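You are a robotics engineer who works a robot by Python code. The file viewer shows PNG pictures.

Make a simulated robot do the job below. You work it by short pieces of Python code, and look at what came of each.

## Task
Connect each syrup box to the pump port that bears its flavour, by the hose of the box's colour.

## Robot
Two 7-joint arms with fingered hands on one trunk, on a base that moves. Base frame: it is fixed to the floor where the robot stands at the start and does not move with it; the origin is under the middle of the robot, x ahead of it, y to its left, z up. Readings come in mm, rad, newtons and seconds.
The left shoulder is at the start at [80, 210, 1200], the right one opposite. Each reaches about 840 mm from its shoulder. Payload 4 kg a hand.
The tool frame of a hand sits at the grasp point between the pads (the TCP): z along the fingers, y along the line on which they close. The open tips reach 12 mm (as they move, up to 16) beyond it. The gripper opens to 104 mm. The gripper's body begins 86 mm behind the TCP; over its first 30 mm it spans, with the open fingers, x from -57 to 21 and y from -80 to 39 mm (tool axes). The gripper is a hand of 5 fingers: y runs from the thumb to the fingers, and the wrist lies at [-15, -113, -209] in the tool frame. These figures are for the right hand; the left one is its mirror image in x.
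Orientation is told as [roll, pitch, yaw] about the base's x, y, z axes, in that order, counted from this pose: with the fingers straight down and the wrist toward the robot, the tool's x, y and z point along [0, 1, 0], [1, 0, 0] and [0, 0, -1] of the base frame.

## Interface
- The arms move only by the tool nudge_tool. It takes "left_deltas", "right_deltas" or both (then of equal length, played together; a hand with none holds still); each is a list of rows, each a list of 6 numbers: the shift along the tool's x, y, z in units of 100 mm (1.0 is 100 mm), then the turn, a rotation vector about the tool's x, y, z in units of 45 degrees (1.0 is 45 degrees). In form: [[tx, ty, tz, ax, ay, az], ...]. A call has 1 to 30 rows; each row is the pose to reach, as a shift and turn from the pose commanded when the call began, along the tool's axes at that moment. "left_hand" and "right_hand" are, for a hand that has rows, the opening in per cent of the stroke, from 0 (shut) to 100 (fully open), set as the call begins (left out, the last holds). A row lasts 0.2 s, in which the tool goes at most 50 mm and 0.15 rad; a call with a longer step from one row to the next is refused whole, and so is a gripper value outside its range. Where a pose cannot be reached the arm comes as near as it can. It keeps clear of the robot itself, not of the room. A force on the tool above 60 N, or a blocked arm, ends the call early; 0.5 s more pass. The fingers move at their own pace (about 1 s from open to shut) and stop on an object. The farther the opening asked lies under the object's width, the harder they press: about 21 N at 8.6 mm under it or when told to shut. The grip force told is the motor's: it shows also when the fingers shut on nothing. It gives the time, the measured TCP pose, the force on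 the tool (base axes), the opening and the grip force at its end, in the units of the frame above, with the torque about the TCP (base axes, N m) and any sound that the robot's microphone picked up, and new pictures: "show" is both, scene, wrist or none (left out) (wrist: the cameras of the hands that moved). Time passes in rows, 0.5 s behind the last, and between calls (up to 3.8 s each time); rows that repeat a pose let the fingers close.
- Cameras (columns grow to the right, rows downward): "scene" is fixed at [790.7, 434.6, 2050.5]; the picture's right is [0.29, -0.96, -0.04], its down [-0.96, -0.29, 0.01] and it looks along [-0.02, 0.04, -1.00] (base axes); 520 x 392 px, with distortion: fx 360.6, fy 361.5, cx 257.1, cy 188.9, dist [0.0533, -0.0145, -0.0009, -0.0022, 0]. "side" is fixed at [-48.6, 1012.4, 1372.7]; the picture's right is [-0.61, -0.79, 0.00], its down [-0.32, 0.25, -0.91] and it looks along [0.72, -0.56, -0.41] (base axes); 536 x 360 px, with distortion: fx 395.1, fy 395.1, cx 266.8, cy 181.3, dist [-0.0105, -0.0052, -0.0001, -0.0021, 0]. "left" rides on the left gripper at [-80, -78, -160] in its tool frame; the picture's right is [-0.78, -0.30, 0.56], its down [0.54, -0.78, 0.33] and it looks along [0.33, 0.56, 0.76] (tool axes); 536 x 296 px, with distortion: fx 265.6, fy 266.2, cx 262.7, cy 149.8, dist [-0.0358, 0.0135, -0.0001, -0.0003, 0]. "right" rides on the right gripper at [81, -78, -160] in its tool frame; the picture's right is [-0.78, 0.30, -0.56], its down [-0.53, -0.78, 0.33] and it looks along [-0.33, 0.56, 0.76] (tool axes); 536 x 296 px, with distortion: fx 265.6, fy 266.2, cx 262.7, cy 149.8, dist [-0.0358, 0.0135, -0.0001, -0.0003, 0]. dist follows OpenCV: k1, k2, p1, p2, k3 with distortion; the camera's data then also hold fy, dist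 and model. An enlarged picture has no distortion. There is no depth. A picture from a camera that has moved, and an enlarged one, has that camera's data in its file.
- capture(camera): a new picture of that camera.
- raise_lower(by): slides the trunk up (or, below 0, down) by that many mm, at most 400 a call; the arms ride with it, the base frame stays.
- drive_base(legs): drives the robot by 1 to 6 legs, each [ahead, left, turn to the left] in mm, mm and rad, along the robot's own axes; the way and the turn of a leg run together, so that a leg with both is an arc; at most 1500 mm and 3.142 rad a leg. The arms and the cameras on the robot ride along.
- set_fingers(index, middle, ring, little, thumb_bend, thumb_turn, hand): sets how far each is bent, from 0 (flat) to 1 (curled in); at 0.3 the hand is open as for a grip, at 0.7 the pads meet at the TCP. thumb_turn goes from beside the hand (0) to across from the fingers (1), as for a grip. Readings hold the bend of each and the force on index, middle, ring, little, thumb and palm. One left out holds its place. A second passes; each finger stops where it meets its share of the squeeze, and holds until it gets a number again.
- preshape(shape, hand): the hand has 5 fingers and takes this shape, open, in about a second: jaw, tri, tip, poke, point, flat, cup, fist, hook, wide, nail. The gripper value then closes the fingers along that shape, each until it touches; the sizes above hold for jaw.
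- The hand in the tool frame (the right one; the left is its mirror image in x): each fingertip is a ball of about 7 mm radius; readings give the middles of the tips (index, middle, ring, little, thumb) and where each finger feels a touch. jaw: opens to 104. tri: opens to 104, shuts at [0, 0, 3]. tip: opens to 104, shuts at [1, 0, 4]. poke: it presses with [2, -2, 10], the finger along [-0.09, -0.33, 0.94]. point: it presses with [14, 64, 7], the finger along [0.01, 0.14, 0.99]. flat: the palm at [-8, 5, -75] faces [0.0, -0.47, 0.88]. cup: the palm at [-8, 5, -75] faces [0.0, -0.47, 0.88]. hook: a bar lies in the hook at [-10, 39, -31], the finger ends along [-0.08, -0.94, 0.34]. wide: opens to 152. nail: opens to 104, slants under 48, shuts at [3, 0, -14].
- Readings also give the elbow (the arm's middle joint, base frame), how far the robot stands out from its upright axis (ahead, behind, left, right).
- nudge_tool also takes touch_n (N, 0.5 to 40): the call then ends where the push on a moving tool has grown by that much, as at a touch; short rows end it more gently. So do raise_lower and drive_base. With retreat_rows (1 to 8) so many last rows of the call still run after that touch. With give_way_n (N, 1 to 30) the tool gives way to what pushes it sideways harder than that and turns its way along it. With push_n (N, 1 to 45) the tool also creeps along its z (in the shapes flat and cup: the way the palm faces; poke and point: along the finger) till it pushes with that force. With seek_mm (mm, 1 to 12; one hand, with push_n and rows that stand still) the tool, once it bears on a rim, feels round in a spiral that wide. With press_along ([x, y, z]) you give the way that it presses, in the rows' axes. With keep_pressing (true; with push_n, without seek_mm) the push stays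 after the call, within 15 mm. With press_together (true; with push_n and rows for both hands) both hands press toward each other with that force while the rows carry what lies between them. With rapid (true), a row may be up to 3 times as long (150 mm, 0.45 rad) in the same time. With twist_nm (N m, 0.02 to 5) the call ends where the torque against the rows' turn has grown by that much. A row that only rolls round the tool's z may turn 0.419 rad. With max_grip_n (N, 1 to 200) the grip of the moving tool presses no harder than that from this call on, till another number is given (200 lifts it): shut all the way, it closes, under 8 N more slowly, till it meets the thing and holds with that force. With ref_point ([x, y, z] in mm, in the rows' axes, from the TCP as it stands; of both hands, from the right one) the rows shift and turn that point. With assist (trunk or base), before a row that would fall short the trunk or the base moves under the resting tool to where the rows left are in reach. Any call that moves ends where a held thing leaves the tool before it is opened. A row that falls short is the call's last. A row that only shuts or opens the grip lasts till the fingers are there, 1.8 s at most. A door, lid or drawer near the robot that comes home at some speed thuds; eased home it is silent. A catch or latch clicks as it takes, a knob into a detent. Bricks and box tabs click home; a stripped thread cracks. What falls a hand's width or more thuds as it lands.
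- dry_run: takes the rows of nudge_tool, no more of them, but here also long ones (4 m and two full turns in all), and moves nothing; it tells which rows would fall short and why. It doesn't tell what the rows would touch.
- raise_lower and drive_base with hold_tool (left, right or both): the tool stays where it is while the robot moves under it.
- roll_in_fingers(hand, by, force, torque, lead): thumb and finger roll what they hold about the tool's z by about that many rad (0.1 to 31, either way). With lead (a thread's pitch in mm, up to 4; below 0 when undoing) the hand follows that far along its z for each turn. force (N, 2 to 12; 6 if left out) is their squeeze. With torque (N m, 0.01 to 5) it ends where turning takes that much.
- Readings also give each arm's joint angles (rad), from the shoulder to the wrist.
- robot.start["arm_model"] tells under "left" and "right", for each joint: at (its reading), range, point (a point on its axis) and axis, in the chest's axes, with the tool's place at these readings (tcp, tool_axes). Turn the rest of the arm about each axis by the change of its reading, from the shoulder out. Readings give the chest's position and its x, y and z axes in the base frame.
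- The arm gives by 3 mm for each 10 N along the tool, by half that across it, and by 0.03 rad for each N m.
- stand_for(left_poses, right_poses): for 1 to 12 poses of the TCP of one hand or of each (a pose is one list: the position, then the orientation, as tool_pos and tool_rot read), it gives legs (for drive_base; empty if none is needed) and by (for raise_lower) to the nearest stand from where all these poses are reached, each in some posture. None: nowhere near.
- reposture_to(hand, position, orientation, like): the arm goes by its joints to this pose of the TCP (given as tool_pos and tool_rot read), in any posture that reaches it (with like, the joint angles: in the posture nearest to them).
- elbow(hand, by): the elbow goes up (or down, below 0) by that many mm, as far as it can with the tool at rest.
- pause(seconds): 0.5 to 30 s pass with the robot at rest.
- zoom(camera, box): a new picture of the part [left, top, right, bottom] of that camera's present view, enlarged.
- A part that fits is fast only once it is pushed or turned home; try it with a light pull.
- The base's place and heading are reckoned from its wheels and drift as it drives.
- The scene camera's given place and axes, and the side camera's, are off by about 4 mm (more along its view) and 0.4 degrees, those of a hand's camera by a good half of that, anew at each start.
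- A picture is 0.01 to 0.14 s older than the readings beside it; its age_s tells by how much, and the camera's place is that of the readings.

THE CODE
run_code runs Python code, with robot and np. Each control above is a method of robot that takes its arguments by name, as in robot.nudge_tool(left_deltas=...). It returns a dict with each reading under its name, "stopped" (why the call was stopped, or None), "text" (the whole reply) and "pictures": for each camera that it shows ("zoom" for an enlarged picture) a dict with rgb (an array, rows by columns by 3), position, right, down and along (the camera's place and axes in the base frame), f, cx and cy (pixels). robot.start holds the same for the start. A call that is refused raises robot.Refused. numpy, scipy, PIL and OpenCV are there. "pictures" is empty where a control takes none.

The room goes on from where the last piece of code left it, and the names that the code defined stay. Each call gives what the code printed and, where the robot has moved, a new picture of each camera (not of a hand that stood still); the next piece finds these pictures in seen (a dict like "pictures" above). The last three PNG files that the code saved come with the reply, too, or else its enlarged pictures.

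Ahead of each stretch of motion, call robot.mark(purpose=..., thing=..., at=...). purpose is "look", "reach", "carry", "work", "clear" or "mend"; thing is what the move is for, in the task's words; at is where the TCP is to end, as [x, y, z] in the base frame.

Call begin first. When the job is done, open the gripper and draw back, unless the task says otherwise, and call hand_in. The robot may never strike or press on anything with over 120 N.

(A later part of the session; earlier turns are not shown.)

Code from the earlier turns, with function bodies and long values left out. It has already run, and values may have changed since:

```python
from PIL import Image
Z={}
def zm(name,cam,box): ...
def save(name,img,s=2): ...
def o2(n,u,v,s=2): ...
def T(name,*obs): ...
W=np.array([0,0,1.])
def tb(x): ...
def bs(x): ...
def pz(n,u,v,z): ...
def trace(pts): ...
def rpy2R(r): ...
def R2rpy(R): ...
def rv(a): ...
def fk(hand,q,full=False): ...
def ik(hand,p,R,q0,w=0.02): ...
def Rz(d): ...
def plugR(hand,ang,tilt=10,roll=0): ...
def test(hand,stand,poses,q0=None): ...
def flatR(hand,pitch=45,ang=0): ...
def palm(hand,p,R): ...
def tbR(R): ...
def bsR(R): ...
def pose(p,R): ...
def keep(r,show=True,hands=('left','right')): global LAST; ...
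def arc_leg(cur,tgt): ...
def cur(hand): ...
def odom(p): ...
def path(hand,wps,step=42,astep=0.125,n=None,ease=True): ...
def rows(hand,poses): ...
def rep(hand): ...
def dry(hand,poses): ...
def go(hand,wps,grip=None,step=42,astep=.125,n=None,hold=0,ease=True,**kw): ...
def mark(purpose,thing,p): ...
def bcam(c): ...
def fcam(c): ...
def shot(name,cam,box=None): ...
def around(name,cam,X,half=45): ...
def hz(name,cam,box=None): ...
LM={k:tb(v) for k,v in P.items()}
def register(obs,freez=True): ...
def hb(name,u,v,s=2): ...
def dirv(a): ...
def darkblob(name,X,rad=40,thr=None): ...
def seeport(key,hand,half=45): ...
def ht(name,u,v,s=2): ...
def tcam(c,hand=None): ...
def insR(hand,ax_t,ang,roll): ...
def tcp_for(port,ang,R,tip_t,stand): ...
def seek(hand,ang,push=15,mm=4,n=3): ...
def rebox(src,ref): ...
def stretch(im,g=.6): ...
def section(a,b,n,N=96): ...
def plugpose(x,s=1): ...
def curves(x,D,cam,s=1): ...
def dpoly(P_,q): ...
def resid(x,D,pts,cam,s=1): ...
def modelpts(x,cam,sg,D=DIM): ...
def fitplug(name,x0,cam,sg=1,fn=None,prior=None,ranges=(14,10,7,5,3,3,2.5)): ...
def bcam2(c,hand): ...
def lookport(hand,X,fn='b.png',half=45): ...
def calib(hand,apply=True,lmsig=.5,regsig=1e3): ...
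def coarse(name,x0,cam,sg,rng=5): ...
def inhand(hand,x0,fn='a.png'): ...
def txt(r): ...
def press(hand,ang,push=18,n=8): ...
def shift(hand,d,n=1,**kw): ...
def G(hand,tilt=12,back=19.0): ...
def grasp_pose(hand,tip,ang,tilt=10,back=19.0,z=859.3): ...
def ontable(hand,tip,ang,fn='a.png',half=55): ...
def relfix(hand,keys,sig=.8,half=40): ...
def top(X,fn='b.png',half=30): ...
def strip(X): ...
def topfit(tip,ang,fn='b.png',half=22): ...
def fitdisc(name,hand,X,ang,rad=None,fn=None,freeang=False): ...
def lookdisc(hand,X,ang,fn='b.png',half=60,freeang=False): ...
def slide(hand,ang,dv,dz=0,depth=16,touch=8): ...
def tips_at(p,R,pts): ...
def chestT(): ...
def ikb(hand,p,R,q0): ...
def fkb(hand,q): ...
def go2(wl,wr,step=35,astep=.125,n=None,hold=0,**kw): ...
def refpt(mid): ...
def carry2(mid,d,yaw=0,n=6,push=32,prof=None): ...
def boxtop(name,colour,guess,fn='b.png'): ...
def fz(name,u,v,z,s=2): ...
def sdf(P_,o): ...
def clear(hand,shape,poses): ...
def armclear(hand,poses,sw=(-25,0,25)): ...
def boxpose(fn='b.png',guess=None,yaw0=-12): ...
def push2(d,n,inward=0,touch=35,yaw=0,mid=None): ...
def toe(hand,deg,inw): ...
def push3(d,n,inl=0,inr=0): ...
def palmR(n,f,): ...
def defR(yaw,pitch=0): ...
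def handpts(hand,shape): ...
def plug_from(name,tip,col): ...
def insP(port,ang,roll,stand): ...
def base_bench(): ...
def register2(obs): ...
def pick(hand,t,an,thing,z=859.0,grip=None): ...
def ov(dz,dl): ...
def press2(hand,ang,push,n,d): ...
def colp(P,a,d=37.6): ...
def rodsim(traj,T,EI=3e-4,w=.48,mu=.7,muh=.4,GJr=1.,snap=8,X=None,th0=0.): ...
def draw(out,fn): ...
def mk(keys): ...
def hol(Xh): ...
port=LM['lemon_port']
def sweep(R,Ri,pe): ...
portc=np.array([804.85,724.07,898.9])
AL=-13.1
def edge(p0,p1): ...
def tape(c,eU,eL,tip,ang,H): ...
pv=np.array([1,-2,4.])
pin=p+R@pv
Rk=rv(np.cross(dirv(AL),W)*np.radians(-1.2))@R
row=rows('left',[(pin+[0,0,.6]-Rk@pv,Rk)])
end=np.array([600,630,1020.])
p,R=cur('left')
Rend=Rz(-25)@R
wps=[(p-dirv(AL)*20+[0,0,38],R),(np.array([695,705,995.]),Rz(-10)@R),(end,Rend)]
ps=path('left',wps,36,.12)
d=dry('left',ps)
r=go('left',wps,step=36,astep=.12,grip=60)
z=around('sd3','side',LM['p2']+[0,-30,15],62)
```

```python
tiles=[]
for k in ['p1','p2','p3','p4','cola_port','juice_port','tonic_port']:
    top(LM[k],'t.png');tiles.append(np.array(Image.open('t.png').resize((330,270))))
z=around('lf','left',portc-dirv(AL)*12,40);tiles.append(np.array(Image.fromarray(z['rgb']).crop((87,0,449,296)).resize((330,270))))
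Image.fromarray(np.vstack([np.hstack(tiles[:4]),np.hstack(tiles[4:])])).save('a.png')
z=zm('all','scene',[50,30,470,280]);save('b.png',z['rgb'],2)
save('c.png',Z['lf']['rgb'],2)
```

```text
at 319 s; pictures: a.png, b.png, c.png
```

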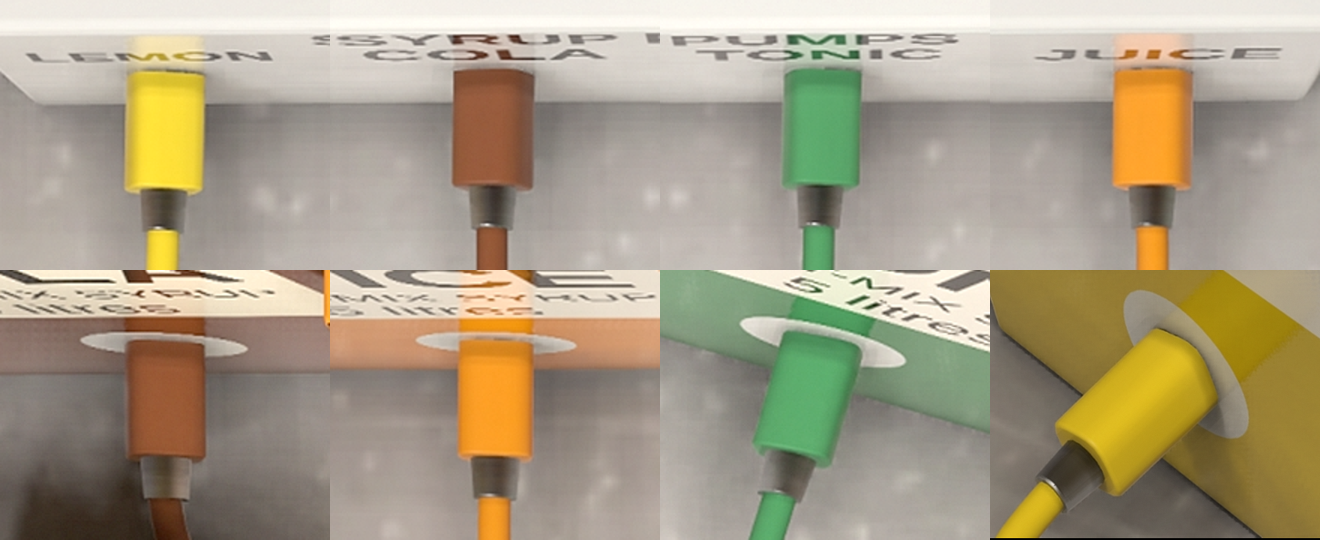

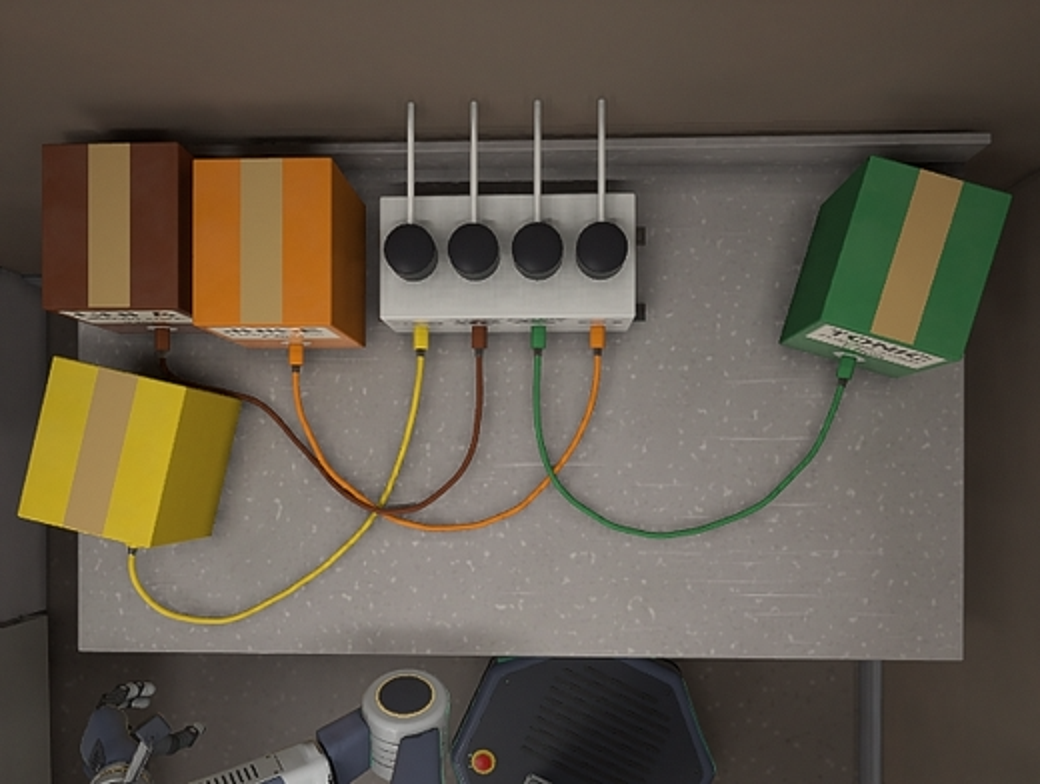

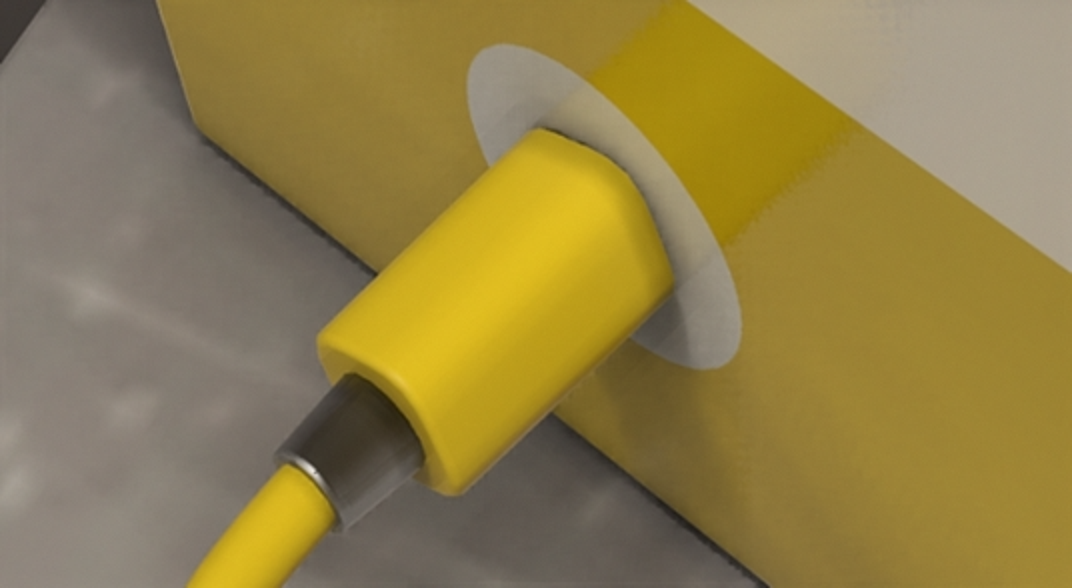

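Request:
hand_in()

```text
Handed in.
```

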